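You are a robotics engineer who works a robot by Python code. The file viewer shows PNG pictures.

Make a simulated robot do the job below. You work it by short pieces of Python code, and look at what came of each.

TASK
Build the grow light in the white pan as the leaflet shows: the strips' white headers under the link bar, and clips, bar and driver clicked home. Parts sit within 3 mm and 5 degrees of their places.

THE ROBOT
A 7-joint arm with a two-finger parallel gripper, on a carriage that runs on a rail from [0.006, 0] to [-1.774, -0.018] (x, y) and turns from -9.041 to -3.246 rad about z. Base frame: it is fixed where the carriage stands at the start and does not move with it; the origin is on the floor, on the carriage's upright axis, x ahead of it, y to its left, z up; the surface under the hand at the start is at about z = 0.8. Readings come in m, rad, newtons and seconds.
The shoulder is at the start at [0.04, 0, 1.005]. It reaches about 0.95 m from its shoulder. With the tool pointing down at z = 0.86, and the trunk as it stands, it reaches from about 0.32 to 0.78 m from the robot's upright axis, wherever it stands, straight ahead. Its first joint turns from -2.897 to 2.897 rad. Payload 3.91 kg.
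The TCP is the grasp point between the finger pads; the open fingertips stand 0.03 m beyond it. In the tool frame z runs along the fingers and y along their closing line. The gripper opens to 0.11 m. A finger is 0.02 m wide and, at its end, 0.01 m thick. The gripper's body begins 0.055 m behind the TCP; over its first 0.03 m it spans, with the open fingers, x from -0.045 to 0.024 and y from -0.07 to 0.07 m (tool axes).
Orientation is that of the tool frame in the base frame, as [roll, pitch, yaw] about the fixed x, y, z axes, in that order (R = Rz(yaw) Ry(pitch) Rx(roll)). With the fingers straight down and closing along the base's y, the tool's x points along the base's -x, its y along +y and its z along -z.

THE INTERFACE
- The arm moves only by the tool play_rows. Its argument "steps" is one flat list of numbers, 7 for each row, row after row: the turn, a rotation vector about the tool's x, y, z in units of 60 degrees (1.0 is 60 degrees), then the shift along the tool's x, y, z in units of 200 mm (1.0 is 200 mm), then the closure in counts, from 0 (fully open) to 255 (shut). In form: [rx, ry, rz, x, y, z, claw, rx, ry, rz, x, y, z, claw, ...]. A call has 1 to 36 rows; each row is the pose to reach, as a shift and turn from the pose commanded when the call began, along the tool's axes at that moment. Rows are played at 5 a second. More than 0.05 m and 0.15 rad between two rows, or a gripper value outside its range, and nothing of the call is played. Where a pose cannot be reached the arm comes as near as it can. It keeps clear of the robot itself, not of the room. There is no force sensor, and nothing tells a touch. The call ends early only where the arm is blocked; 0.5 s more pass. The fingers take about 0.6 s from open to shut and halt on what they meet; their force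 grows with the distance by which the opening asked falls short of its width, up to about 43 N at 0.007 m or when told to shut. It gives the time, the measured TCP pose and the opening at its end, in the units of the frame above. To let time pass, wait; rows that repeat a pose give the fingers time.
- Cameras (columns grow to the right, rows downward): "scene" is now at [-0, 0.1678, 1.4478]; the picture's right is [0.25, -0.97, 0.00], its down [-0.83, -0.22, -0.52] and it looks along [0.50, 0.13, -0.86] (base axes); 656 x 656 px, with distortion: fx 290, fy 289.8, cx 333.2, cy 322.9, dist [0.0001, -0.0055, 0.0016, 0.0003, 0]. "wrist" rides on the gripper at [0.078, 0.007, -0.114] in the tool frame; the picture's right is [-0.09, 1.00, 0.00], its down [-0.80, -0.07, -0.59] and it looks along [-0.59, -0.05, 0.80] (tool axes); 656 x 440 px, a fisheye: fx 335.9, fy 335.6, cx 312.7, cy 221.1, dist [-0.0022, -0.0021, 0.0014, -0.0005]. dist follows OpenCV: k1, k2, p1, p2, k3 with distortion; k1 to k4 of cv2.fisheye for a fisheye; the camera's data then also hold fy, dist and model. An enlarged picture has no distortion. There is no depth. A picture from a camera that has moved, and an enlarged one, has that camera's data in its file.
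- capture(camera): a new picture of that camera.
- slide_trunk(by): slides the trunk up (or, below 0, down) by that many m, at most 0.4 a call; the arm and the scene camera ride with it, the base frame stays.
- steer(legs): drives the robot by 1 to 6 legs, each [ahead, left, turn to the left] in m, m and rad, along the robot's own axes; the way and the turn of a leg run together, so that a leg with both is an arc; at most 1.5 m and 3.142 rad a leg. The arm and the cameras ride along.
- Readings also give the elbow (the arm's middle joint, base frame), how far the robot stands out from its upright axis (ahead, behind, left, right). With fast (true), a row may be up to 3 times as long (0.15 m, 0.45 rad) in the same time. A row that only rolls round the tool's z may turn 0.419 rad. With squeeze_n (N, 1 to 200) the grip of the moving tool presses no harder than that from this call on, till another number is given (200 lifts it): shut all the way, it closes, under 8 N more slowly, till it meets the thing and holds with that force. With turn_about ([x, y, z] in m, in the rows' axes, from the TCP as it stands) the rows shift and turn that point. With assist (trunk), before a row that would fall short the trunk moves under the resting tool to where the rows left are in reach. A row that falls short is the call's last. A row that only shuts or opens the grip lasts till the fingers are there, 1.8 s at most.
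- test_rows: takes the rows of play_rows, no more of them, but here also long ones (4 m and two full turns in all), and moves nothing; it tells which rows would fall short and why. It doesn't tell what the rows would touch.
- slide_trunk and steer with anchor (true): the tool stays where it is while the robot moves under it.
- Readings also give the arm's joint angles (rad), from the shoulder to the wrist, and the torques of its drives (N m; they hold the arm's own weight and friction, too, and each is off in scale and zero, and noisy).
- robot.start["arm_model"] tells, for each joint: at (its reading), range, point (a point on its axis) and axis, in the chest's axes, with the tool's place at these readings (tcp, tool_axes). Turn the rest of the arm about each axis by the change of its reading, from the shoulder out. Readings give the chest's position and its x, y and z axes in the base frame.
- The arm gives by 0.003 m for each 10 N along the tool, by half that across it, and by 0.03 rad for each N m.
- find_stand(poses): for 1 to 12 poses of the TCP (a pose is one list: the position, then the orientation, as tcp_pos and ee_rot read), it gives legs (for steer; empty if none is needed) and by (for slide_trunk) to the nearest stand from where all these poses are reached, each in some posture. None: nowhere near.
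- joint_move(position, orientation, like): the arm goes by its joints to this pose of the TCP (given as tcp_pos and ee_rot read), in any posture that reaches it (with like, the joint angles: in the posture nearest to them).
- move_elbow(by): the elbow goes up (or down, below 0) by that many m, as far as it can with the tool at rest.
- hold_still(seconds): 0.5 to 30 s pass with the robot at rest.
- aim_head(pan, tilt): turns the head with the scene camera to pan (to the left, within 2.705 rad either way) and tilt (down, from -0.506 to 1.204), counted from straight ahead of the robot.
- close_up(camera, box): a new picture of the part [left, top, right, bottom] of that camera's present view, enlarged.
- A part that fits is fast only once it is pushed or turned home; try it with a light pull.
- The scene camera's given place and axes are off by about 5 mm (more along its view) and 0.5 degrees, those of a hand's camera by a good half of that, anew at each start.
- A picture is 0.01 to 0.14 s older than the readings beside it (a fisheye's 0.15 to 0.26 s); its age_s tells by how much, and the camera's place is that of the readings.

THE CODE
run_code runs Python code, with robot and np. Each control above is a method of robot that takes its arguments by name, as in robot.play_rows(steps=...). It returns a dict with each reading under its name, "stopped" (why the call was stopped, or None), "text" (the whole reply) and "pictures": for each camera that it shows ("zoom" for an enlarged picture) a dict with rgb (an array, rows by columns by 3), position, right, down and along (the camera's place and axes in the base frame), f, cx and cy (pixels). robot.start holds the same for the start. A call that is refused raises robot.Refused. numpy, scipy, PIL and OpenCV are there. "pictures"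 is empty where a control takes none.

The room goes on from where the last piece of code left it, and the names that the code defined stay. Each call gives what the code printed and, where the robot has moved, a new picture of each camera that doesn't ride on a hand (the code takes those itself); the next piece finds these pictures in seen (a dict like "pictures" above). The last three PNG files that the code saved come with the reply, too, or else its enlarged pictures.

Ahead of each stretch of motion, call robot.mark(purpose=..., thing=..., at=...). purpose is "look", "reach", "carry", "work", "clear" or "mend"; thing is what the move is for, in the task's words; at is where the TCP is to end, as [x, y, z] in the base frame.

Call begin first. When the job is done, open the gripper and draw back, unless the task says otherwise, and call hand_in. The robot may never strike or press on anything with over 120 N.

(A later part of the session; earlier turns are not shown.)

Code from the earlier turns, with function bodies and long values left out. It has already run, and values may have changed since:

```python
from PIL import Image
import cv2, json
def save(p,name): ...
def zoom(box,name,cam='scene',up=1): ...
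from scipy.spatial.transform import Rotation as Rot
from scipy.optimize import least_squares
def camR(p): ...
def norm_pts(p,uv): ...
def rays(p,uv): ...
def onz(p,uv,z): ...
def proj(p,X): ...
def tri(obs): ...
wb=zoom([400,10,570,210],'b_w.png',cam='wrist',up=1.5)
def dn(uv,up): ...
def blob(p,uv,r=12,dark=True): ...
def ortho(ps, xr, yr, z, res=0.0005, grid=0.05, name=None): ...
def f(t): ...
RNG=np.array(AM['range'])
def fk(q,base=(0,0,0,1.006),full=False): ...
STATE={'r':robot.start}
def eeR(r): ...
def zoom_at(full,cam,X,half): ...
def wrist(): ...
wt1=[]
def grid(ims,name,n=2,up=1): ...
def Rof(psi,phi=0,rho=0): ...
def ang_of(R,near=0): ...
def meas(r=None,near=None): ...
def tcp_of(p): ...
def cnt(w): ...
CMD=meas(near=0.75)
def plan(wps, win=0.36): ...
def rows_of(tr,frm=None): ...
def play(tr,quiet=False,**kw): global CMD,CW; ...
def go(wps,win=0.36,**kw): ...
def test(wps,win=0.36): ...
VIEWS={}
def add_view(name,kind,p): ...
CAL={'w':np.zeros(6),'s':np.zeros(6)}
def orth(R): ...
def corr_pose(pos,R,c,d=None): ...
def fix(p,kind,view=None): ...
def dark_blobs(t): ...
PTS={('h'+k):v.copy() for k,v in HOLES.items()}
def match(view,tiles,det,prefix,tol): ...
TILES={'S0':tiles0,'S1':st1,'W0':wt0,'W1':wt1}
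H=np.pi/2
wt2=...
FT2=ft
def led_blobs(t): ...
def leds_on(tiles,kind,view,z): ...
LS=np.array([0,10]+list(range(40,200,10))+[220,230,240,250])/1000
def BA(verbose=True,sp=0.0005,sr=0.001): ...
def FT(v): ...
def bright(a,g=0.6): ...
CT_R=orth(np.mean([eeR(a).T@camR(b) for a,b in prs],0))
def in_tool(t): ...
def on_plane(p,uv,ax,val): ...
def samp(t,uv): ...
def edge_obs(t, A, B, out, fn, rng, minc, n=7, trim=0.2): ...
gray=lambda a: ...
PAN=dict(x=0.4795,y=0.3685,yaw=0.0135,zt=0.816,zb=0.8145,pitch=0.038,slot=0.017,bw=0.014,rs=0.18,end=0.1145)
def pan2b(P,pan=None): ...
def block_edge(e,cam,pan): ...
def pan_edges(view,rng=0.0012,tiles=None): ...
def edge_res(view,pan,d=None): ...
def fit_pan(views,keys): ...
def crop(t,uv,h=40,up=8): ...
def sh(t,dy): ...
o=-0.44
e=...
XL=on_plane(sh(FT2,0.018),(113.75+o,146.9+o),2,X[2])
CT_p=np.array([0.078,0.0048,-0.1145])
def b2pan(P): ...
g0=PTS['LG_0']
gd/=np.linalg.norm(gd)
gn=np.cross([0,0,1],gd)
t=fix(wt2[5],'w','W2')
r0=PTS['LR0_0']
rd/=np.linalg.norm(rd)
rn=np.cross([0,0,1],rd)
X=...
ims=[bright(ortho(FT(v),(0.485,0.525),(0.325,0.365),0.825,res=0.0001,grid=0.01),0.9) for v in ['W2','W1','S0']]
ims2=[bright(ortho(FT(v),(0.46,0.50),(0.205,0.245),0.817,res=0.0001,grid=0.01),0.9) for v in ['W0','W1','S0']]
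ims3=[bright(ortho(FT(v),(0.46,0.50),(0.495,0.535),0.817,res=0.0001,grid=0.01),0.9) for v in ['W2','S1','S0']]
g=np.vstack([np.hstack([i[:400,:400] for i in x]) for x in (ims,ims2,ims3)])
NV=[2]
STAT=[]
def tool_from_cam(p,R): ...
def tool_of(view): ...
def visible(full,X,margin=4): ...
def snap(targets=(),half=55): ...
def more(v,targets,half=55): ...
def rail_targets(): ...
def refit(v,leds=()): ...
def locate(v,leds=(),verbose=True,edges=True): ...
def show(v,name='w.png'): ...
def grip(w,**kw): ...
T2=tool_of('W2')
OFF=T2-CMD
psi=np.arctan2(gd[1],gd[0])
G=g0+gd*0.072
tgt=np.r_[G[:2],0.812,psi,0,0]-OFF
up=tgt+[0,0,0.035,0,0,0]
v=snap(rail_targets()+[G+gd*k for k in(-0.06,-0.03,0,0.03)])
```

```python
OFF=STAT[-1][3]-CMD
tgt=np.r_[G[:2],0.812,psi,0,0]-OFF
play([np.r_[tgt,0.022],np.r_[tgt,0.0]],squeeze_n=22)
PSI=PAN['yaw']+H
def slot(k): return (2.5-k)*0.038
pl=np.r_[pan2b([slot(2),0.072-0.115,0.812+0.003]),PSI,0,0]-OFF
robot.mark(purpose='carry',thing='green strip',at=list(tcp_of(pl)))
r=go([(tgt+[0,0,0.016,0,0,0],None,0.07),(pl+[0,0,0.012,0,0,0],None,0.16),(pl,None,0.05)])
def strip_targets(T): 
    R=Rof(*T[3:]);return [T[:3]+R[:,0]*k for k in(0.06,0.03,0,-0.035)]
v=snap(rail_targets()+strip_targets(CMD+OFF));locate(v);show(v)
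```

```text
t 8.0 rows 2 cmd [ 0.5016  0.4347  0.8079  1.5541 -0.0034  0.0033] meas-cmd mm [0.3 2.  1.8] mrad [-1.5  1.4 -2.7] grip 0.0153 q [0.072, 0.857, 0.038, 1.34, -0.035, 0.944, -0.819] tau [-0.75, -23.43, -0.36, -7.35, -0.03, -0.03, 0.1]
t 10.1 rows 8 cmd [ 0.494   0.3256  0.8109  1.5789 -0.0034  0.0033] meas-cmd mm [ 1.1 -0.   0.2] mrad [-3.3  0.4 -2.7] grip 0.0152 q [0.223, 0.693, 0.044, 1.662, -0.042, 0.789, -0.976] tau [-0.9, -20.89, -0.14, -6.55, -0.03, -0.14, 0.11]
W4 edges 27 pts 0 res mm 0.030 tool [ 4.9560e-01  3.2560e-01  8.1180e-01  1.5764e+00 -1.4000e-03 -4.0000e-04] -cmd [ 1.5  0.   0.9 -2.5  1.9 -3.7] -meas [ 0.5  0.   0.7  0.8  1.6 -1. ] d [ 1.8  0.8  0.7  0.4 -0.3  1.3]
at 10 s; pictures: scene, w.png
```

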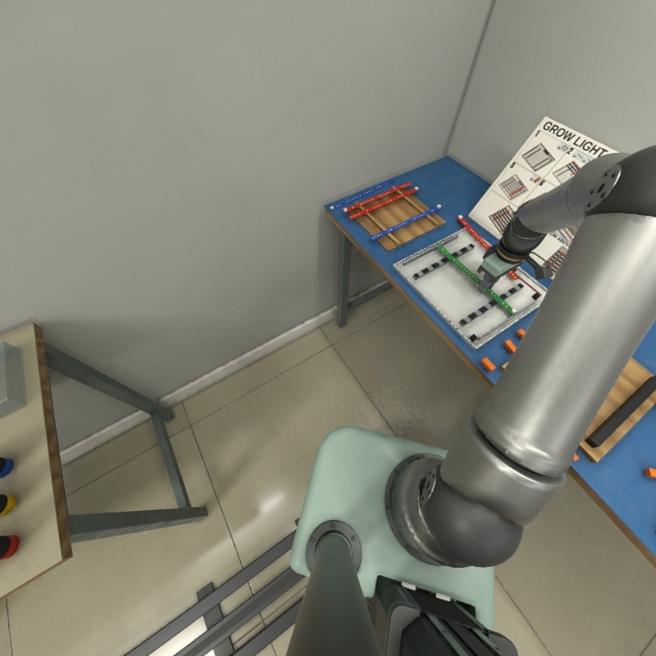

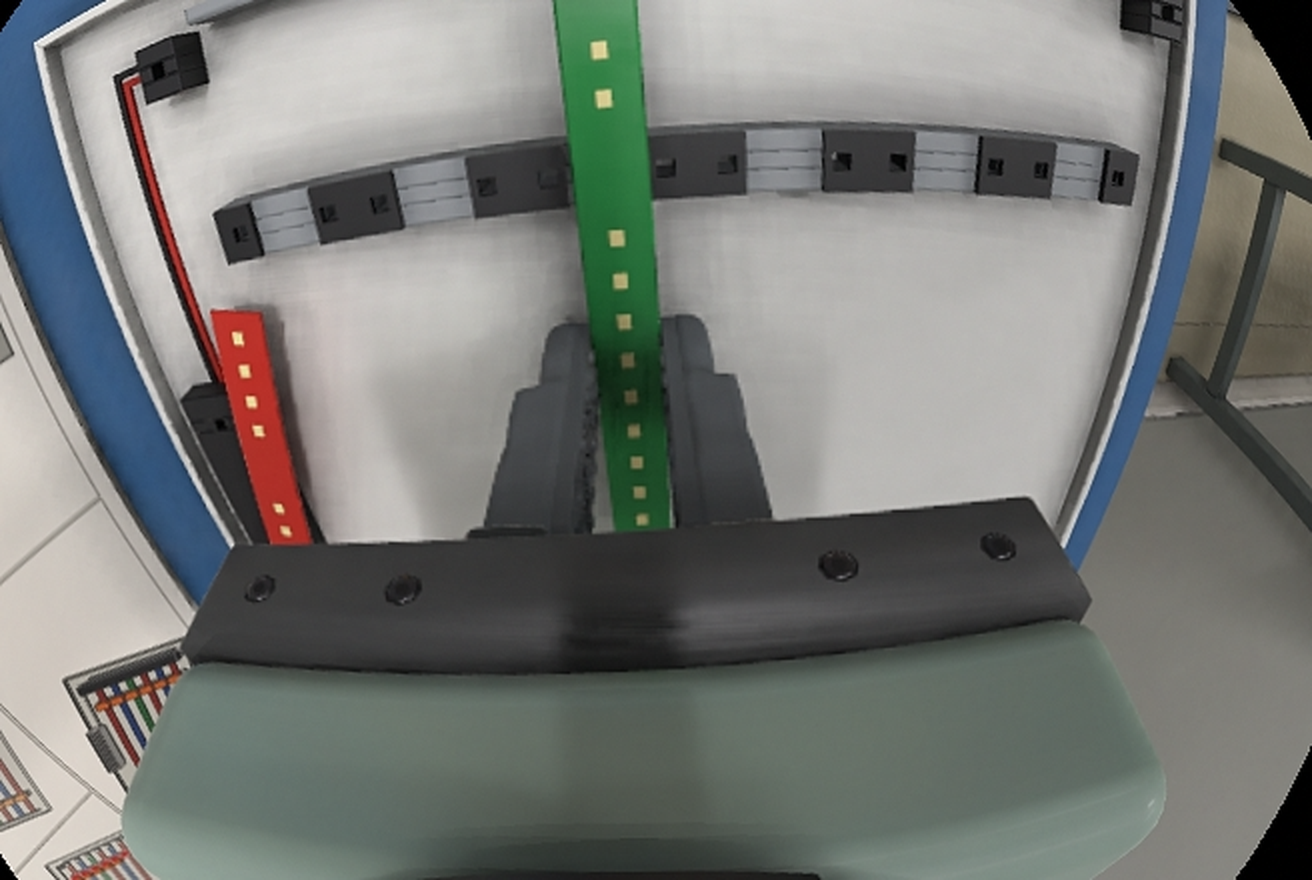

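```python
NS=[1]
def ssnap(targets=None,half=55,loc=True):
    full=robot.capture(camera='scene')['pictures']['scene'];NS[0]+=1;v='S%d'%NS[0];add_view(v,'s',full);VIEWS[v]['full']=full
    VIEWS[v]['d']=VIEWS['S1']['d'].copy()
    TILES[v]=[zoom_at(full,'scene',X,half) for X in (targets if targets is not None else [(0.47,0.29,0.816),(0.47,0.45,0.816)])]
    if loc:
        for rng in(0.003,0.001):
            n=pan_edges(v,rng);nl,e=refit(v)
        print(v,'edges',n,'res %.3f'%e,'d',(VIEWS[v]['d']*1000).round(1))
    return v
def sdir(s): return np.array([np.cos(s[3])*np.cos(s[4]),np.sin(s[3])*np.cos(s[4]),np.sin(s[4])])
def sleds(s): return s[:3]+np.outer(LS-0.115,sdir(s))
def strip_fit(views,s0,tols=(0.004,0.0015),verbose=True):
    # s: centre at LED-top level, azimuth header->tail, slope
    s=np.array(s0,float);det=[(t,led_blobs(t)) for v in views for t in FT(v)]
    for tol in tols:
        O=[];D=[];I=[];nv={}
        for t,B in det:
            if not len(B): continue
            d=rays(t,B);P=sleds(s)-t['position']
            e=np.linalg.norm(np.cross(P[:,None,:],d[None]),axis=2)
            for i in range(22):
                j=e[i].argmin()
                if e[i,j]<tol and e[:,j].argmin()==i: O.append(t['position']);D.append(d[j]);I.append(i);nv.setdefault(tuple(t['position'].round(2)),set()).add(i)
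        if len(I)<3: print('strip: too few LEDs');return None
        O=np.array(O);D=np.array(D)
        f=lambda x:np.r_[np.cross(sleds(x)[I]-O,D).ravel()/0.0001,(x-s0)/np.array([.005,.005,.003,.03,.02])]
        r=least_squares(f,s,x_scale=0.001,loss='soft_l1');s=r.x
    if verbose: print('strip',s.round(4),'res mm %.3f'%(np.sqrt(np.mean(r.fun[:-5]**2))*0.1),[(min(a),max(a),len(a)) for a in nv.values()])
    return s
def strip_err(s,k):
    c=b2pan(s[:3]);e=b2pan(s[:3]+np.outer([-0.09,0.09],sdir(s)))
    print('slot',k,'across at R,L rail mm',((e[:,0]-slot(k))*1000).round(2),'along',(c[1]*1000).round(2),'above seat R,L',((e[:,2]-ZLED)*1000).round(2))
ZLED=0.8143+0.0022
sv=ssnap()
T=STAT[-1][3]
s0=np.r_[T[:3]+[0,0.043,0.0065],T[3],0]
s=strip_fit([v],s0);strip_err(s,2)
s=strip_fit([sv],s0);strip_err(s,2)
s=strip_fit([v,sv],s0);strip_err(s,2)
grid(TILES[sv],'a.png')
```

```text
S2 edges 52 res 0.034 d [ 0.3 -0.7  0.   0.1  0.1  0. ]
strip [ 4.9540e-01  3.6890e-01  8.2050e-01  1.5733e+00 -1.0000e-03] res mm 0.010 [(0, 10, 7)]
slot 2 across at R,L rail mm [-1.09  0.61] along -1.55 above seat R,L [4.11 3.93]
strip [ 0.4949  0.3686  0.8205  1.5725 -0.0018] res mm 0.020 [(0, 21, 19)]
slot 2 across at R,L rail mm [-1.72  0.12] along -1.86 above seat R,L [4.13 3.8 ]
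strip [ 4.9540e-01  3.6890e-01  8.1990e-01  1.5733e+00 -1.3000e-03] res mm 0.088 [(0, 10, 7), (0, 21, 19)]
slot 2 across at R,L rail mm [-1.07  0.62] along -1.6 above seat R,L [3.51 3.29]
at 10 s; pictures: a.png
```

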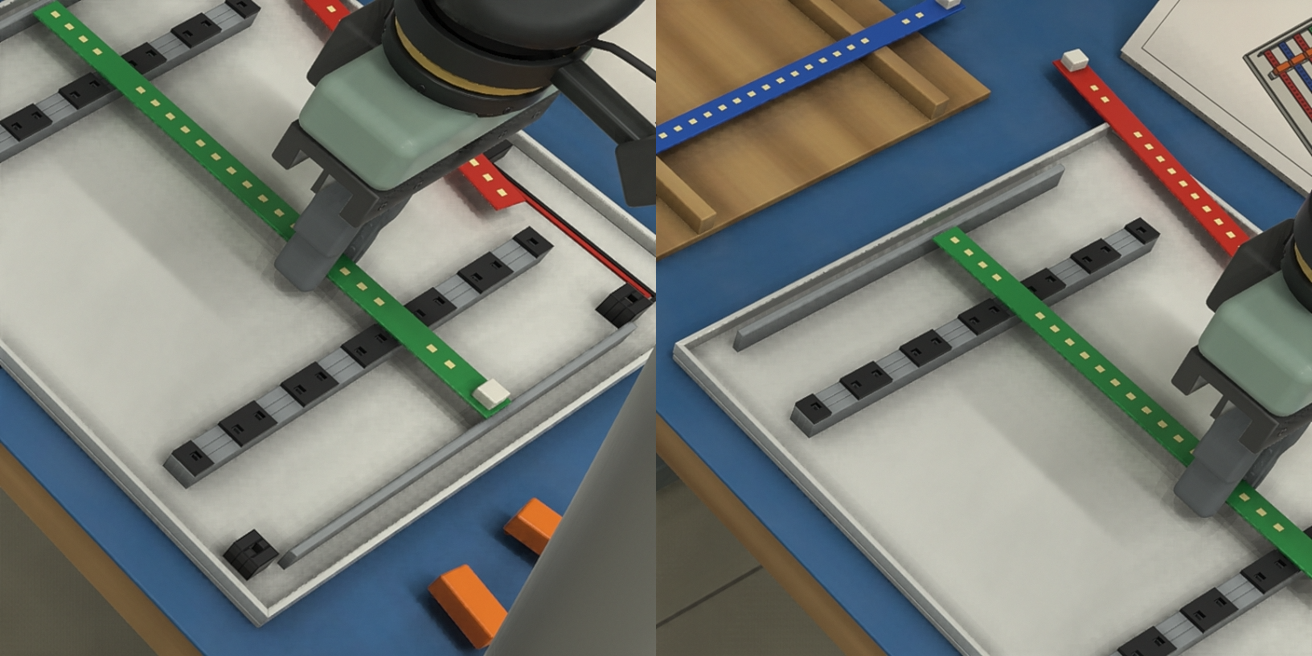

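```python
def sR(s): return Rot.from_euler('ZY',[s[3],-s[4]]).as_matrix()
def strip_goal(k,h): return np.r_[pan2b([slot(k),0,ZLED+h]),PSI,0]
def moved(T,s,g):
    dR=sR(g)@sR(s).T
    return np.r_[g[:3]+dR@(T[:3]-s[:3]),ang_of(dR@Rof(*T[3:]),T[3]+(g[3]-s[3]))]
def carry_s(s,T0,T1):
    dR=Rof(*T1[3:])@Rof(*T0[3:]).T;d=dR@sdir(s);az=np.arctan2(d[1],d[0]);az+=2*np.pi*np.round((s[3]+T1[3]-T0[3]-az)/(2*np.pi))
    return np.r_[T1[:3]+dR@(s[:3]-T0[:3]),az,np.arcsin(d[2])]
def step_strip(k,h,speed=0.03,scene=True):
    global T,s,v
    g=strip_goal(k,h);T1=moved(T,s,g)
    go([(CMD+T1-T,None,speed)],win=0.15)
    return look_strip(k,scene)
def look_strip(k,scene=True):
    global T,s,v
    Tp=CMD+(T-VIEWS[v]['cmd']);s1=carry_s(s,T,Tp)
    v=snap(rail_targets()+list(sleds(s1)[[0,3,6,9,12,15,18,21]]));T1=locate(v)
    s1=carry_s(s,T,T1);T=T1
    s=strip_fit([v]+([ssnap()] if scene else []),s1);strip_err(s,k)
step_strip(2,0.0025)
```

```text
t 10.5 rows 1 cmd [ 0.4946  0.3272  0.8099  1.5883 -0.0021  0.0033] meas-cmd mm [1.8 1.  1.6] mrad [-2.7  1.1 -0.7] grip 0.0152 q [0.223, 0.696, 0.045, 1.655, -0.044, 0.792, -0.981] tau [-1.02, -20.82, -0.2, -6.89, -0.06, -0.03, 0.08]
W5 edges 27 pts 0 res mm 0.026 tool [ 4.9560e-01  3.2610e-01  8.1110e-01  1.5834e+00 -3.2000e-03 -9.0000e-04] -cmd [ 0.9 -1.1  1.2 -4.9 -1.1 -4.1] -meas [-0.8 -2.2 -0.4 -2.2 -2.2 -3.5] d [ 0.  -0.7  0.6 -0.2 -0.1 -1.4]
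S3 edges 52 res 0.037 d [ 0.4 -0.7 -0.1  0.1  0.1  0.1]
strip [ 0.4951  0.3702  0.8206  1.581  -0.0026] res mm 0.306 [(0, 10, 9), (0, 21, 19)]
slot 2 across at R,L rail mm [-0.72 -0.41] along -0.32 above seat R,L [4.36 3.9 ]
at 11 s; pictures: scene, 126_zoom.png, 128_zoom.png, 129_zoom.png
```

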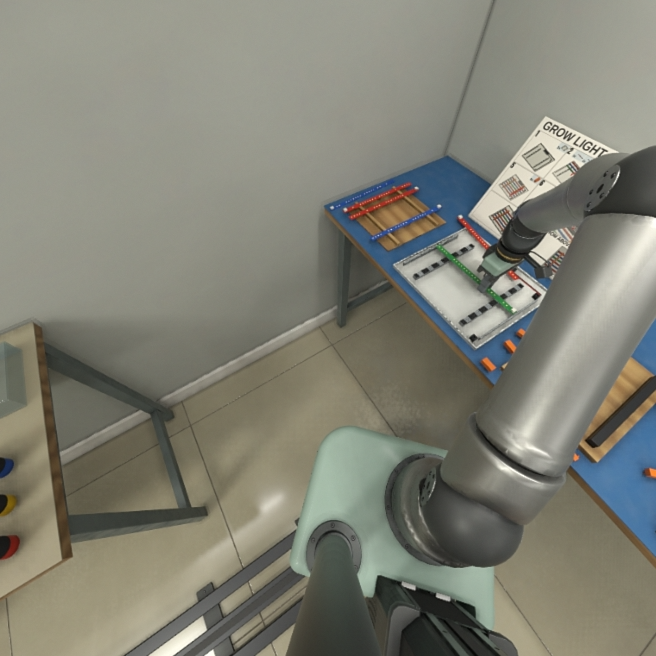

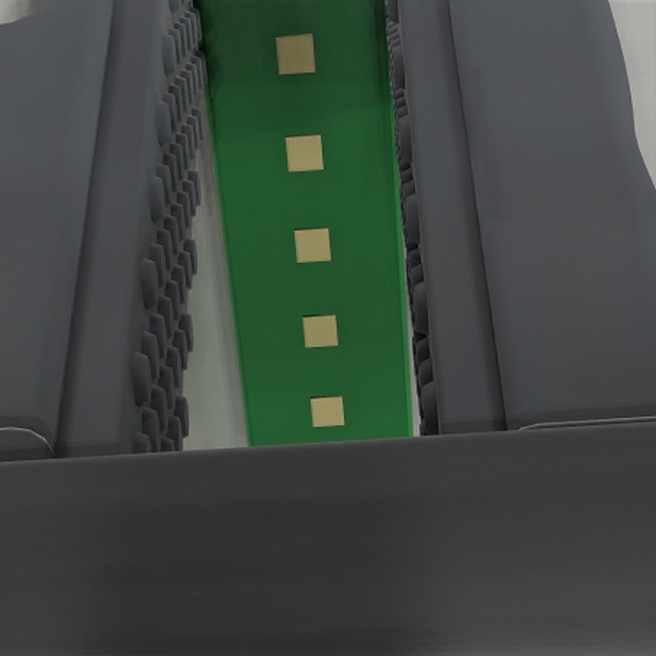

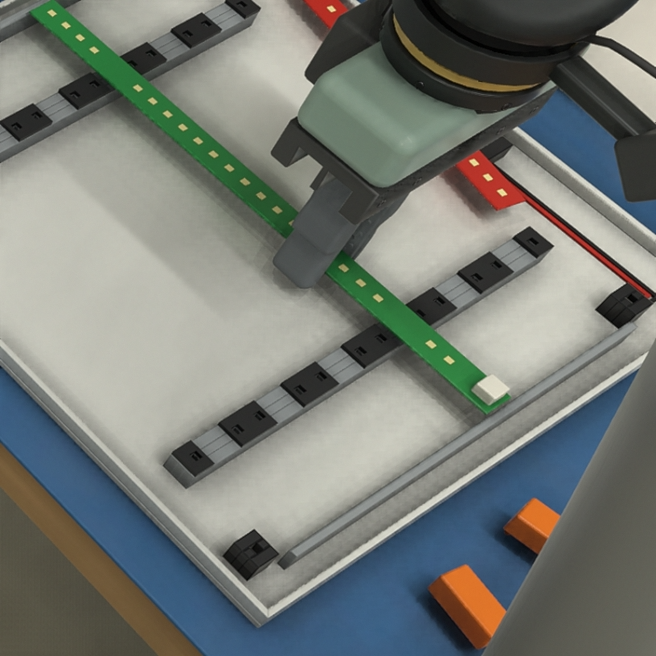

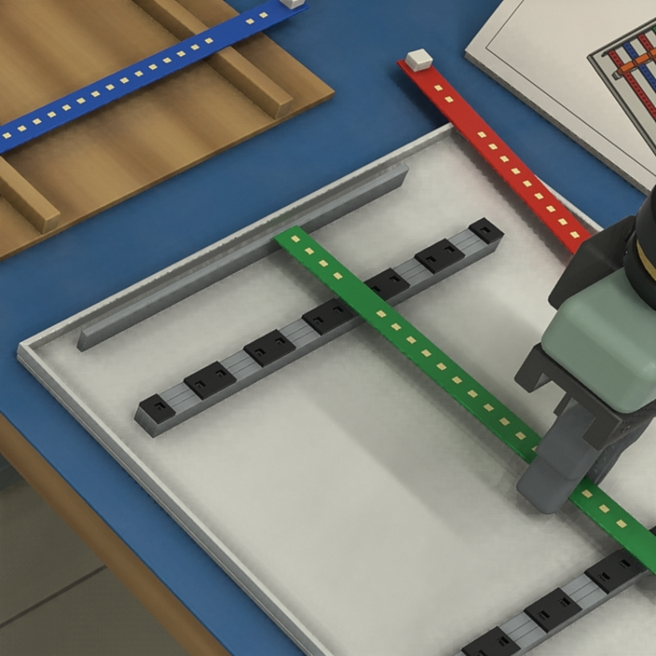

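```python
s_w=strip_fit([v],s);strip_err(s_w,2)
s_s=strip_fit(['S3'],s);strip_err(s_s,2)
look_strip(2)
s_w=strip_fit([v],s);strip_err(s_w,2)
s_s=strip_fit(['S%d'%NS[0]],s);strip_err(s_s,2)
show(v)
```

```text
strip [ 0.4951  0.3694  0.8198  1.5806 -0.0029] res mm 0.009 [(0, 10, 9)]
slot 2 across at R,L rail mm [-0.73 -0.35] along -1.08 above seat R,L [3.55 3.02]
strip [ 0.4955  0.3704  0.8202  1.5815 -0.0024] res mm 0.019 [(0, 21, 19)]
slot 2 across at R,L rail mm [-0.25 -0.04] along -0.11 above seat R,L [3.95 3.52]
W6 edges 27 pts 0 res mm 0.026 tool [ 4.9560e-01  3.2610e-01  8.1110e-01  1.5834e+00 -3.2000e-03 -9.0000e-04] -cmd [ 0.9 -1.1  1.2 -4.9 -1.1 -4.1] -meas [-0.8 -2.2 -0.4 -2.2 -2.2 -3.5] d [ 0.  -0.7  0.6 -0.2 -0.1 -1.4]
S4 edges 52 res 0.037 d [ 0.4 -0.7 -0.1  0.1  0.1  0.1]
strip [ 0.4951  0.3701  0.8207  1.581  -0.0027] res mm 0.274 [(0, 10, 6), (0, 21, 19)]
slot 2 across at R,L rail mm [-0.74 -0.43] along -0.32 above seat R,L [4.41 3.92]
strip [ 0.4951  0.3694  0.8197  1.5806 -0.0027] res mm 0.009 [(0, 10, 6)]
slot 2 across at R,L rail mm [-0.73 -0.35] along -1.06 above seat R,L [3.48 3.  ]
strip [ 0.4955  0.3704  0.8202  1.5816 -0.0024] res mm 0.020 [(0, 21, 19)]
slot 2 across at R,L rail mm [-0.24 -0.03] along -0.11 above seat R,L [3.94 3.51]
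at 11 s; pictures: w.png
```

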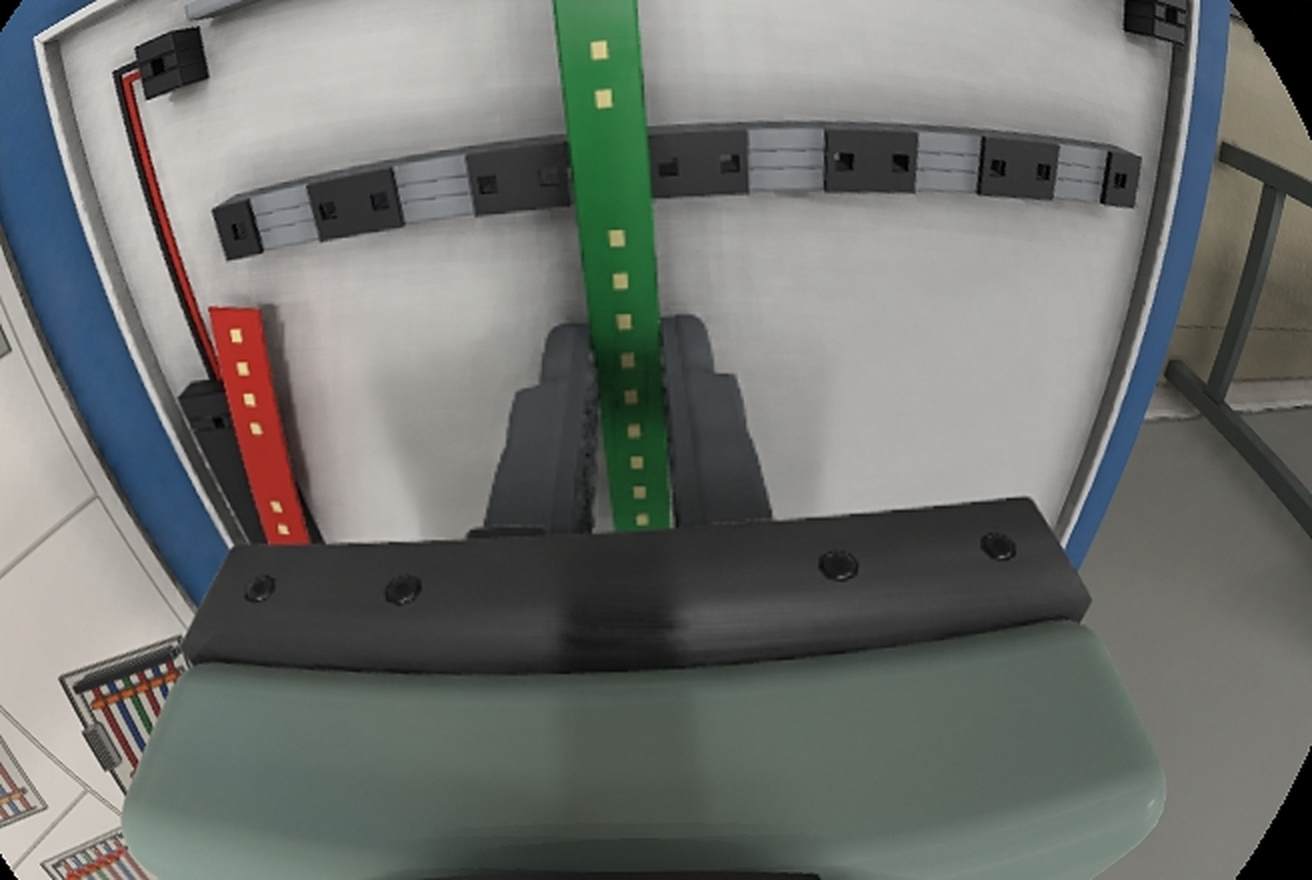

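```python
def settle(t=0.5):
    STATE['r']=robot.hold_still(seconds=t)
go([(CMD+[0.0001,0,-0.004,0,0,0],None,0.015)],win=0.15);settle()
look_strip(2)
s_w=strip_fit([v],s);strip_err(s_w,2)
grid(TILES['S%d'%NS[0]],'a.png')
```

```text
t 11.2 rows 2 cmd [ 0.4947  0.3272  0.8059  1.5883 -0.0021  0.0033] meas-cmd mm [ 1.1 -0.1  1.8] mrad [-2.7  3.1 -2.7] grip 0.0152 q [0.222, 0.7, 0.045, 1.66, -0.044, 0.78, -0.979] tau [-0.7, -20.26, 0.39, -6.02, 0.15, 0.31, -0.01]
W7 edges 27 pts 0 res mm 0.025 tool [ 0.4957  0.3272  0.8074  1.5848 -0.0029 -0.0025] -cmd [ 0.9 -0.1  1.5 -3.5 -0.8 -5.8] -meas [-0.2  0.  -0.3 -0.8 -3.9 -3.1] d [ 1.3 -0.2  0.  -0.1 -0.3  1.6]
S5 edges 56 res 0.034 d [ 0.4 -0.7  0.   0.1  0.1  0.1]
strip [4.9510e-01 3.7040e-01 8.1640e-01 1.5829e+00 2.0000e-04] res mm 0.037 [(0, 10, 9), (0, 21, 19)]
slot 2 across at R,L rail mm [-0.55 -0.57] along -0.03 above seat R,L [-0.07 -0.04]
strip [ 0.4951  0.3704  0.8161  1.5824 -0.0036] res mm 0.010 [(0, 10, 9)]
slot 2 across at R,L rail mm [-0.56 -0.51] along -0.02 above seat R,L [-0.07 -0.72]
at 12 s; pictures: scene, a.png
```

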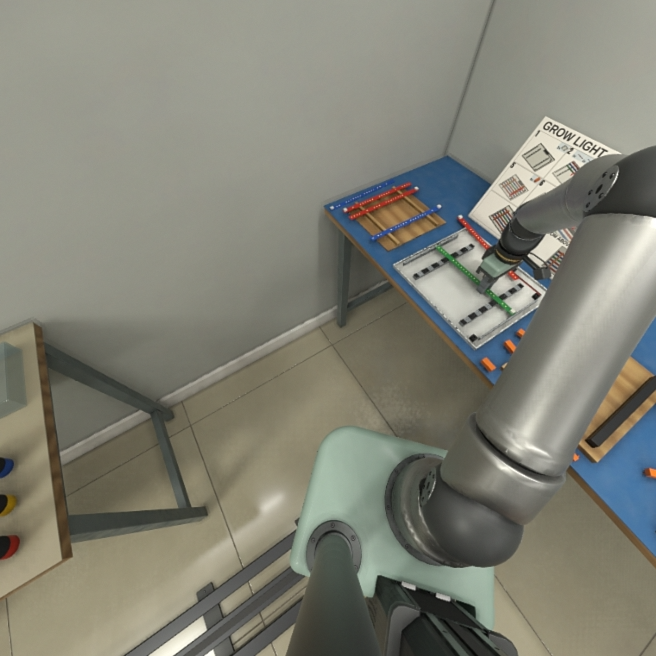

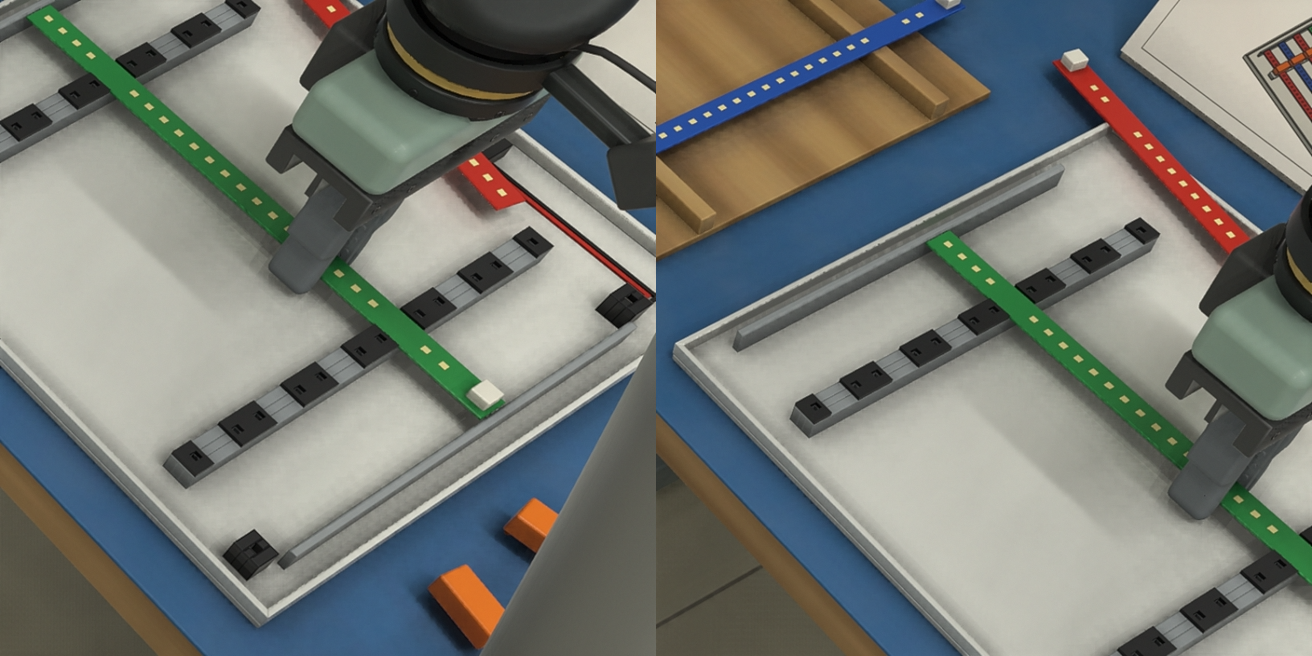

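```python
ims=[bright(ortho(FT(vv),(0.56,0.68),(0.28,0.60),0.812,res=0.00025,grid=None),0.8) for vv in ['S0','W2','W0']]
g=np.vstack(ims)
for j in range(3):
    for x in np.arange(0.57,0.68,0.01):
        vv=int(round((0.68-x)/0.00025))+j*ims[0].shape[0];cv2.line(g,(0,vv),(g.shape[1],vv),(255,255,0),1) if round(x*100)%2==0 else None;cv2.putText(g,'%.2f'%x,(2,vv-2),0,0.4,(255,0,255),1)
for y in np.arange(0.30,0.6,0.02):
    u=int(round((0.60-y)/0.00025));cv2.line(g,(u,0),(u,g.shape[0]),(255,255,0),1);cv2.putText(g,'%.2f'%y,(u+2,12),0,0.4,(255,0,255),1)
Image.fromarray(g).save('a.png')
```

```text
at 12 s; pictures: a.png
```

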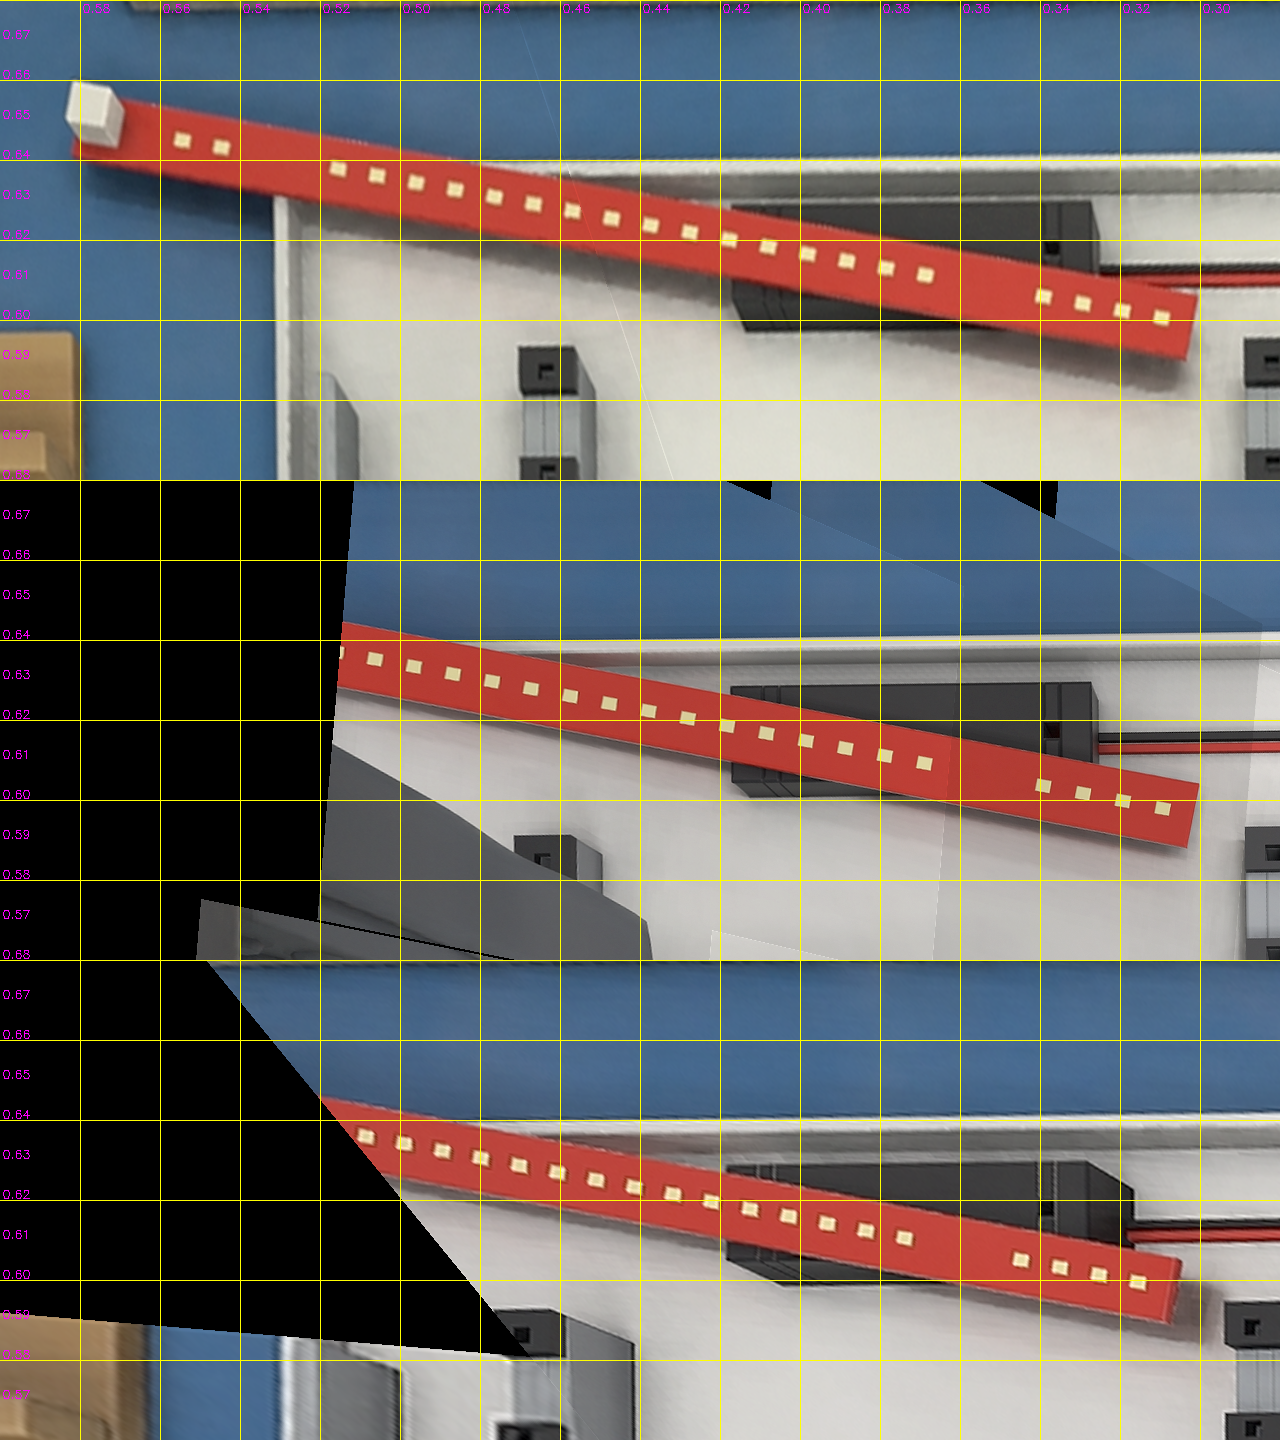

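```python
def ik(p,q,base=(0,0.0005,0.7608,1.0045),q3=0.0):
    Pt=tcp_of(p);Rt=Rof(*p[3:6])
    def f(x):
        P,R=fk(x,base);return np.r_[(P-Pt)*1000,Rot.from_matrix(R@Rt.T).as_rotvec()*300,(x[2]-q3)*0.3]
    r=least_squares(f,np.clip(q,RNG[:,0]+1e-3,RNG[:,1]-1e-3),bounds=(RNG[:,0],RNG[:,1]));return r.x,np.linalg.norm(r.fun[:6])
def strip_of(k):
    a,b=PTS['L%s_0'%k],PTS['L%s_21'%k];d=(b-a)/np.linalg.norm(b-a)
    return np.r_[a+d*0.115,np.arctan2(d[1],d[0]),np.arcsin(d[2])]
OFF=np.array([0.0012,0.0003,0.002,-0.002,0.001,-0.004])
sR0=strip_of('R0');print(sR0)
gp=sR0[:3]+sdir(sR0)*(0.047-0.115)
gR0=np.r_[gp[0]+0.001,gp[1],0.808,sR0[3]+np.pi,np.radians(15),0]
print(gR0,ik(gR0,STATE['r']['joint angles']))
hov=gR0+[0,0,0.014,0,0,0]-OFF
robot.mark(purpose='clear',thing='green strip',at=list(tcp_of(CMD+[0,0,0.03,0,0,0])))
grip(0.028,quiet=True)
wps=[(CMD+[0,0,0.03,0,0,0],None,0.1),(hov+[-0.005,-0.01,0.02,0,0,0],0.030,0.22),(hov,None,0.08)]
print(test(wps))
robot.mark(purpose='reach',thing='red strip',at=list(tcp_of(gR0)))
go(wps);settle()
v=snap(rail_targets()+list(sleds(sR0)[[0,3,6,9,12]]));T=locate(v,('LR0',));show(v)
sv=ssnap();sG=strip_fit([sv],s);strip_err(sG,2)
```

```text
[ 0.62180245  0.44105121  0.8149508  -1.76524567  0.01694797]
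[0.63593995 0.50776011 0.808      1.37634698 0.26179939 0.        ] (array([ 1.46290399e-01,  1.23574952e+00,  1.18445369e-16,  6.02644115e-01,
        1.99891951e-01,  1.11970199e+00, -8.32635421e-01]), np.float64(6.081662918480133e-13))
every row is in reach
t 14.9 rows 10 cmd [0.6347 0.5075 0.82   1.3783 0.2608 0.004 ] meas-cmd mm [-1.2  0.9 -0.2] mrad [ 1.1  4.2 -4.6] grip 0.0289 q [0.176, 1.218, 0.103, 0.604, 0.094, 1.131, -0.799] tau [-0.51, -28.3, 0.13, -8.11, 0.15, -0.34, 0.05]
W8 edges 18 pts 9 res mm 0.027 tool [ 6.3450e-01  5.0770e-01  8.2150e-01  1.3776e+00  2.6460e-01 -1.0000e-03] -cmd [-0.3  0.2  1.5 -0.7  3.8 -5. ] -meas [ 0.8 -0.5  1.5 -0.8 -2.4 -0.4] d [ 0.2 -0.2  1.   0.5 -1.  -0.9]
S6 edges 41 res 0.048 d [ 0.3 -0.5  0.3 -0.2  0.1 -0.1]
strip [4.9510e-01 3.7040e-01 8.1640e-01 1.5834e+00 4.0000e-04] res mm 0.016 [(3, 21, 19)]
slot 2 across at R,L rail mm [-0.47 -0.58] along -0.07 above seat R,L [-0.09 -0.01]
at 15 s; pictures: scene, w.png
```

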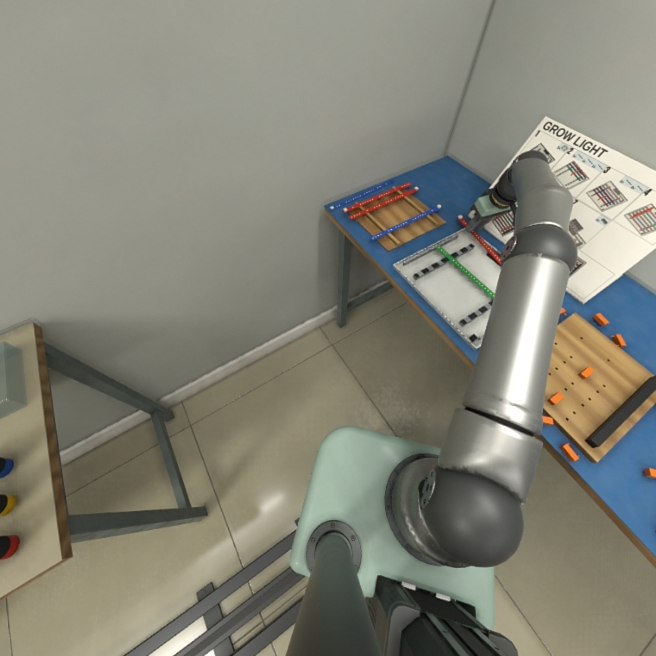

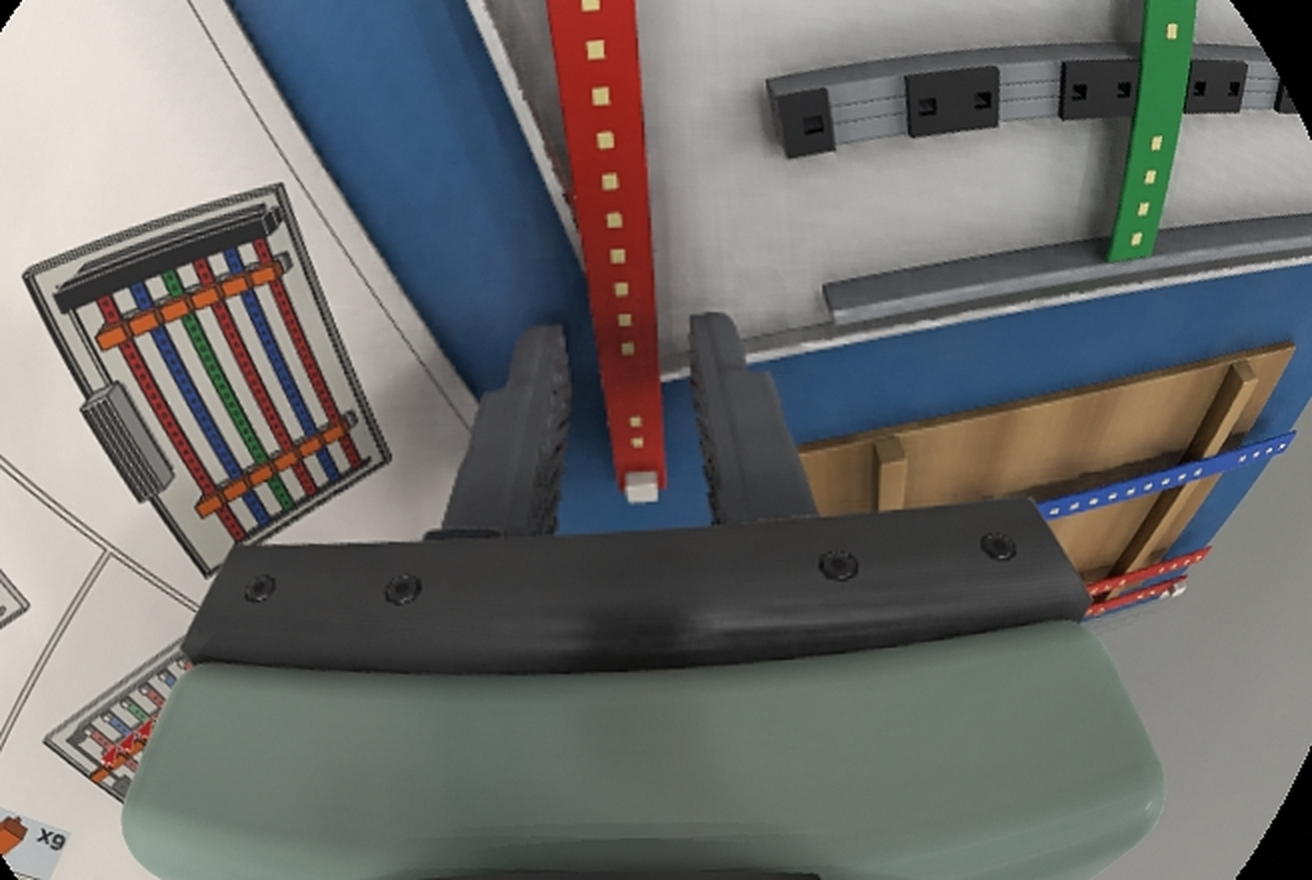

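```python
OFF=T-CMD
go([(gR0-OFF,None,0.04)],win=0.2,quiet=True)
grip(0.0,squeeze_n=30)
v=snap(rail_targets()+list(sleds(sR0)[[0,3,6,9,12]]));T=locate(v);show(v)
s=strip_fit([v],sR0)
```

```text
t 17.4 rows 1 cmd [0.6362 0.5076 0.8065 1.3771 0.258  0.005 ] meas-cmd mm [0.5 0.3 0.9] mrad [ 1.4 -4.  -1.5] grip 0.0149 q [0.173, 1.262, 0.101, 0.553, 0.091, 1.148, -0.798] tau [-0.75, -27.83, 0.06, -8.55, 0.13, -0.18, 0.06]
W9 edges 16 pts 0 res mm 0.048 tool [0.6368 0.5083 0.8076 1.3783 0.2547 0.0044] -cmd [ 0.6  0.7  1.1  1.2 -3.4 -0.6] -meas [ 0.   0.5  0.2 -0.2  0.7  0.9] d [ 1.2  0.2  0.2 -0.1  0.3  0.3]
strip [ 0.6232  0.4407  0.8148 -1.7685  0.0156] res mm 0.007 [(0, 10, 8)]
at 17 s; pictures: scene, w.png
```

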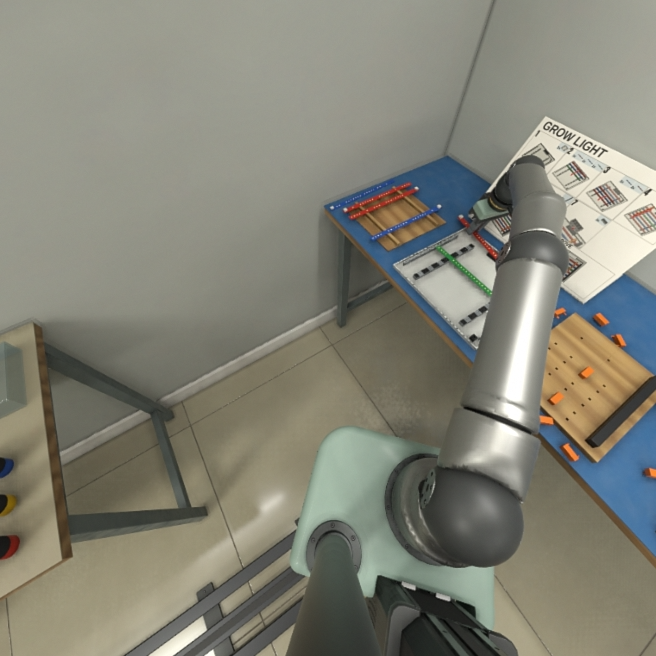

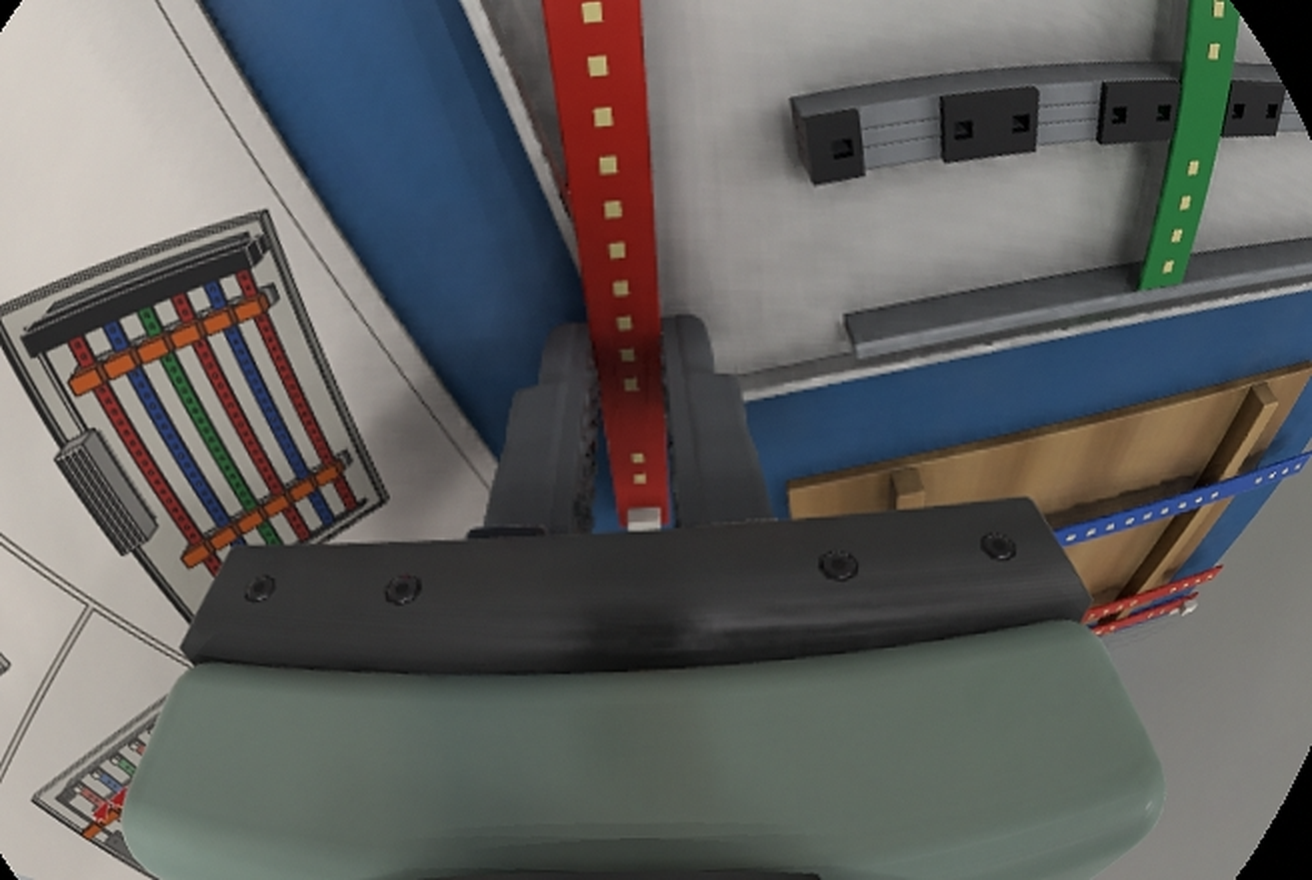

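```python
def strip_goal(k,h,near=None):
    near=s[3] if near is None else near
    return np.r_[pan2b([slot(k),0,ZLED+h]),PSI+2*np.pi*np.round((near-PSI)/(2*np.pi)),0]
OFF0=np.array([0.0008,0.0002,0.0014,-0.001,0.0,-0.003])
def wp(g): return moved(T,s,np.array(g,float))
g=strip_goal(0,0.006,near=-4.7)
o=T-CMD
wps=[(wp(s+[0,0,0.03,0,0])-o,None,0.08),
 (wp([0.585,0.42,0.865,-2.3,0.008])-o,None,0.2),
 (wp([0.55,0.395,0.865,-3.1,0])-o,None,0.2),
 (wp([0.555,0.378,0.862,-3.9,0])-o,None,0.2),
 (wp(g+[0,0,0.03,0,0])-o*[1,1,1,1,0,0],None,0.2),(wp(g)-o*[1,1,1,1,0,0],None,0.06)]
print(test(wps),len(plan(wps)))
robot.mark(purpose='carry',thing='red strip',at=list(tcp_of(wp(strip_goal(0,0,near=-4.7)))))
go(wps);settle()
look_strip(0);show(v);grid(TILES['S%d'%NS[0]],'a.png')
```

```text
every row is in reach 27
t 23.1 rows 27 cmd [ 0.5719  0.3016  0.8152 -1.5548  0.2703  0.0043] meas-cmd mm [ 0.4 -1.5  0.9] mrad [ 2.5 -2.3  4. ] grip 0.0149 q [-0.213, 1.021, -0.763, 1.29, 0.426, 1.148, 1.819] tau [-1.01, -23.81, -6.4, -5.92, -0.25, -0.1, 0.0]
W10 edges 3 pts 0 res mm 0.041 tool [ 0.5734  0.2988  0.8172 -1.5525  0.2678  0.0059] -cmd [ 1.5 -2.9  1.9  2.2 -2.5  1.6] -meas [ 1.1 -1.4  0.8 -0.2 -0.2 -2.4] d [-1.  -0.   1.5 -0.3  0.6 -0.3]
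S7 edges 16 res 0.030 d [ 0.1 -0.2  0.1 -0.3 -0.  -0.4]
strip [ 0.5723  0.3679  0.8239 -4.6971  0.0057] res mm 0.011 [(0, 11, 4)]
slot 0 across at R,L rail mm [0.95 0.33] along -3.48 above seat R,L [6.87 7.9 ]
at 24 s; pictures: scene, w.png, a.png
```

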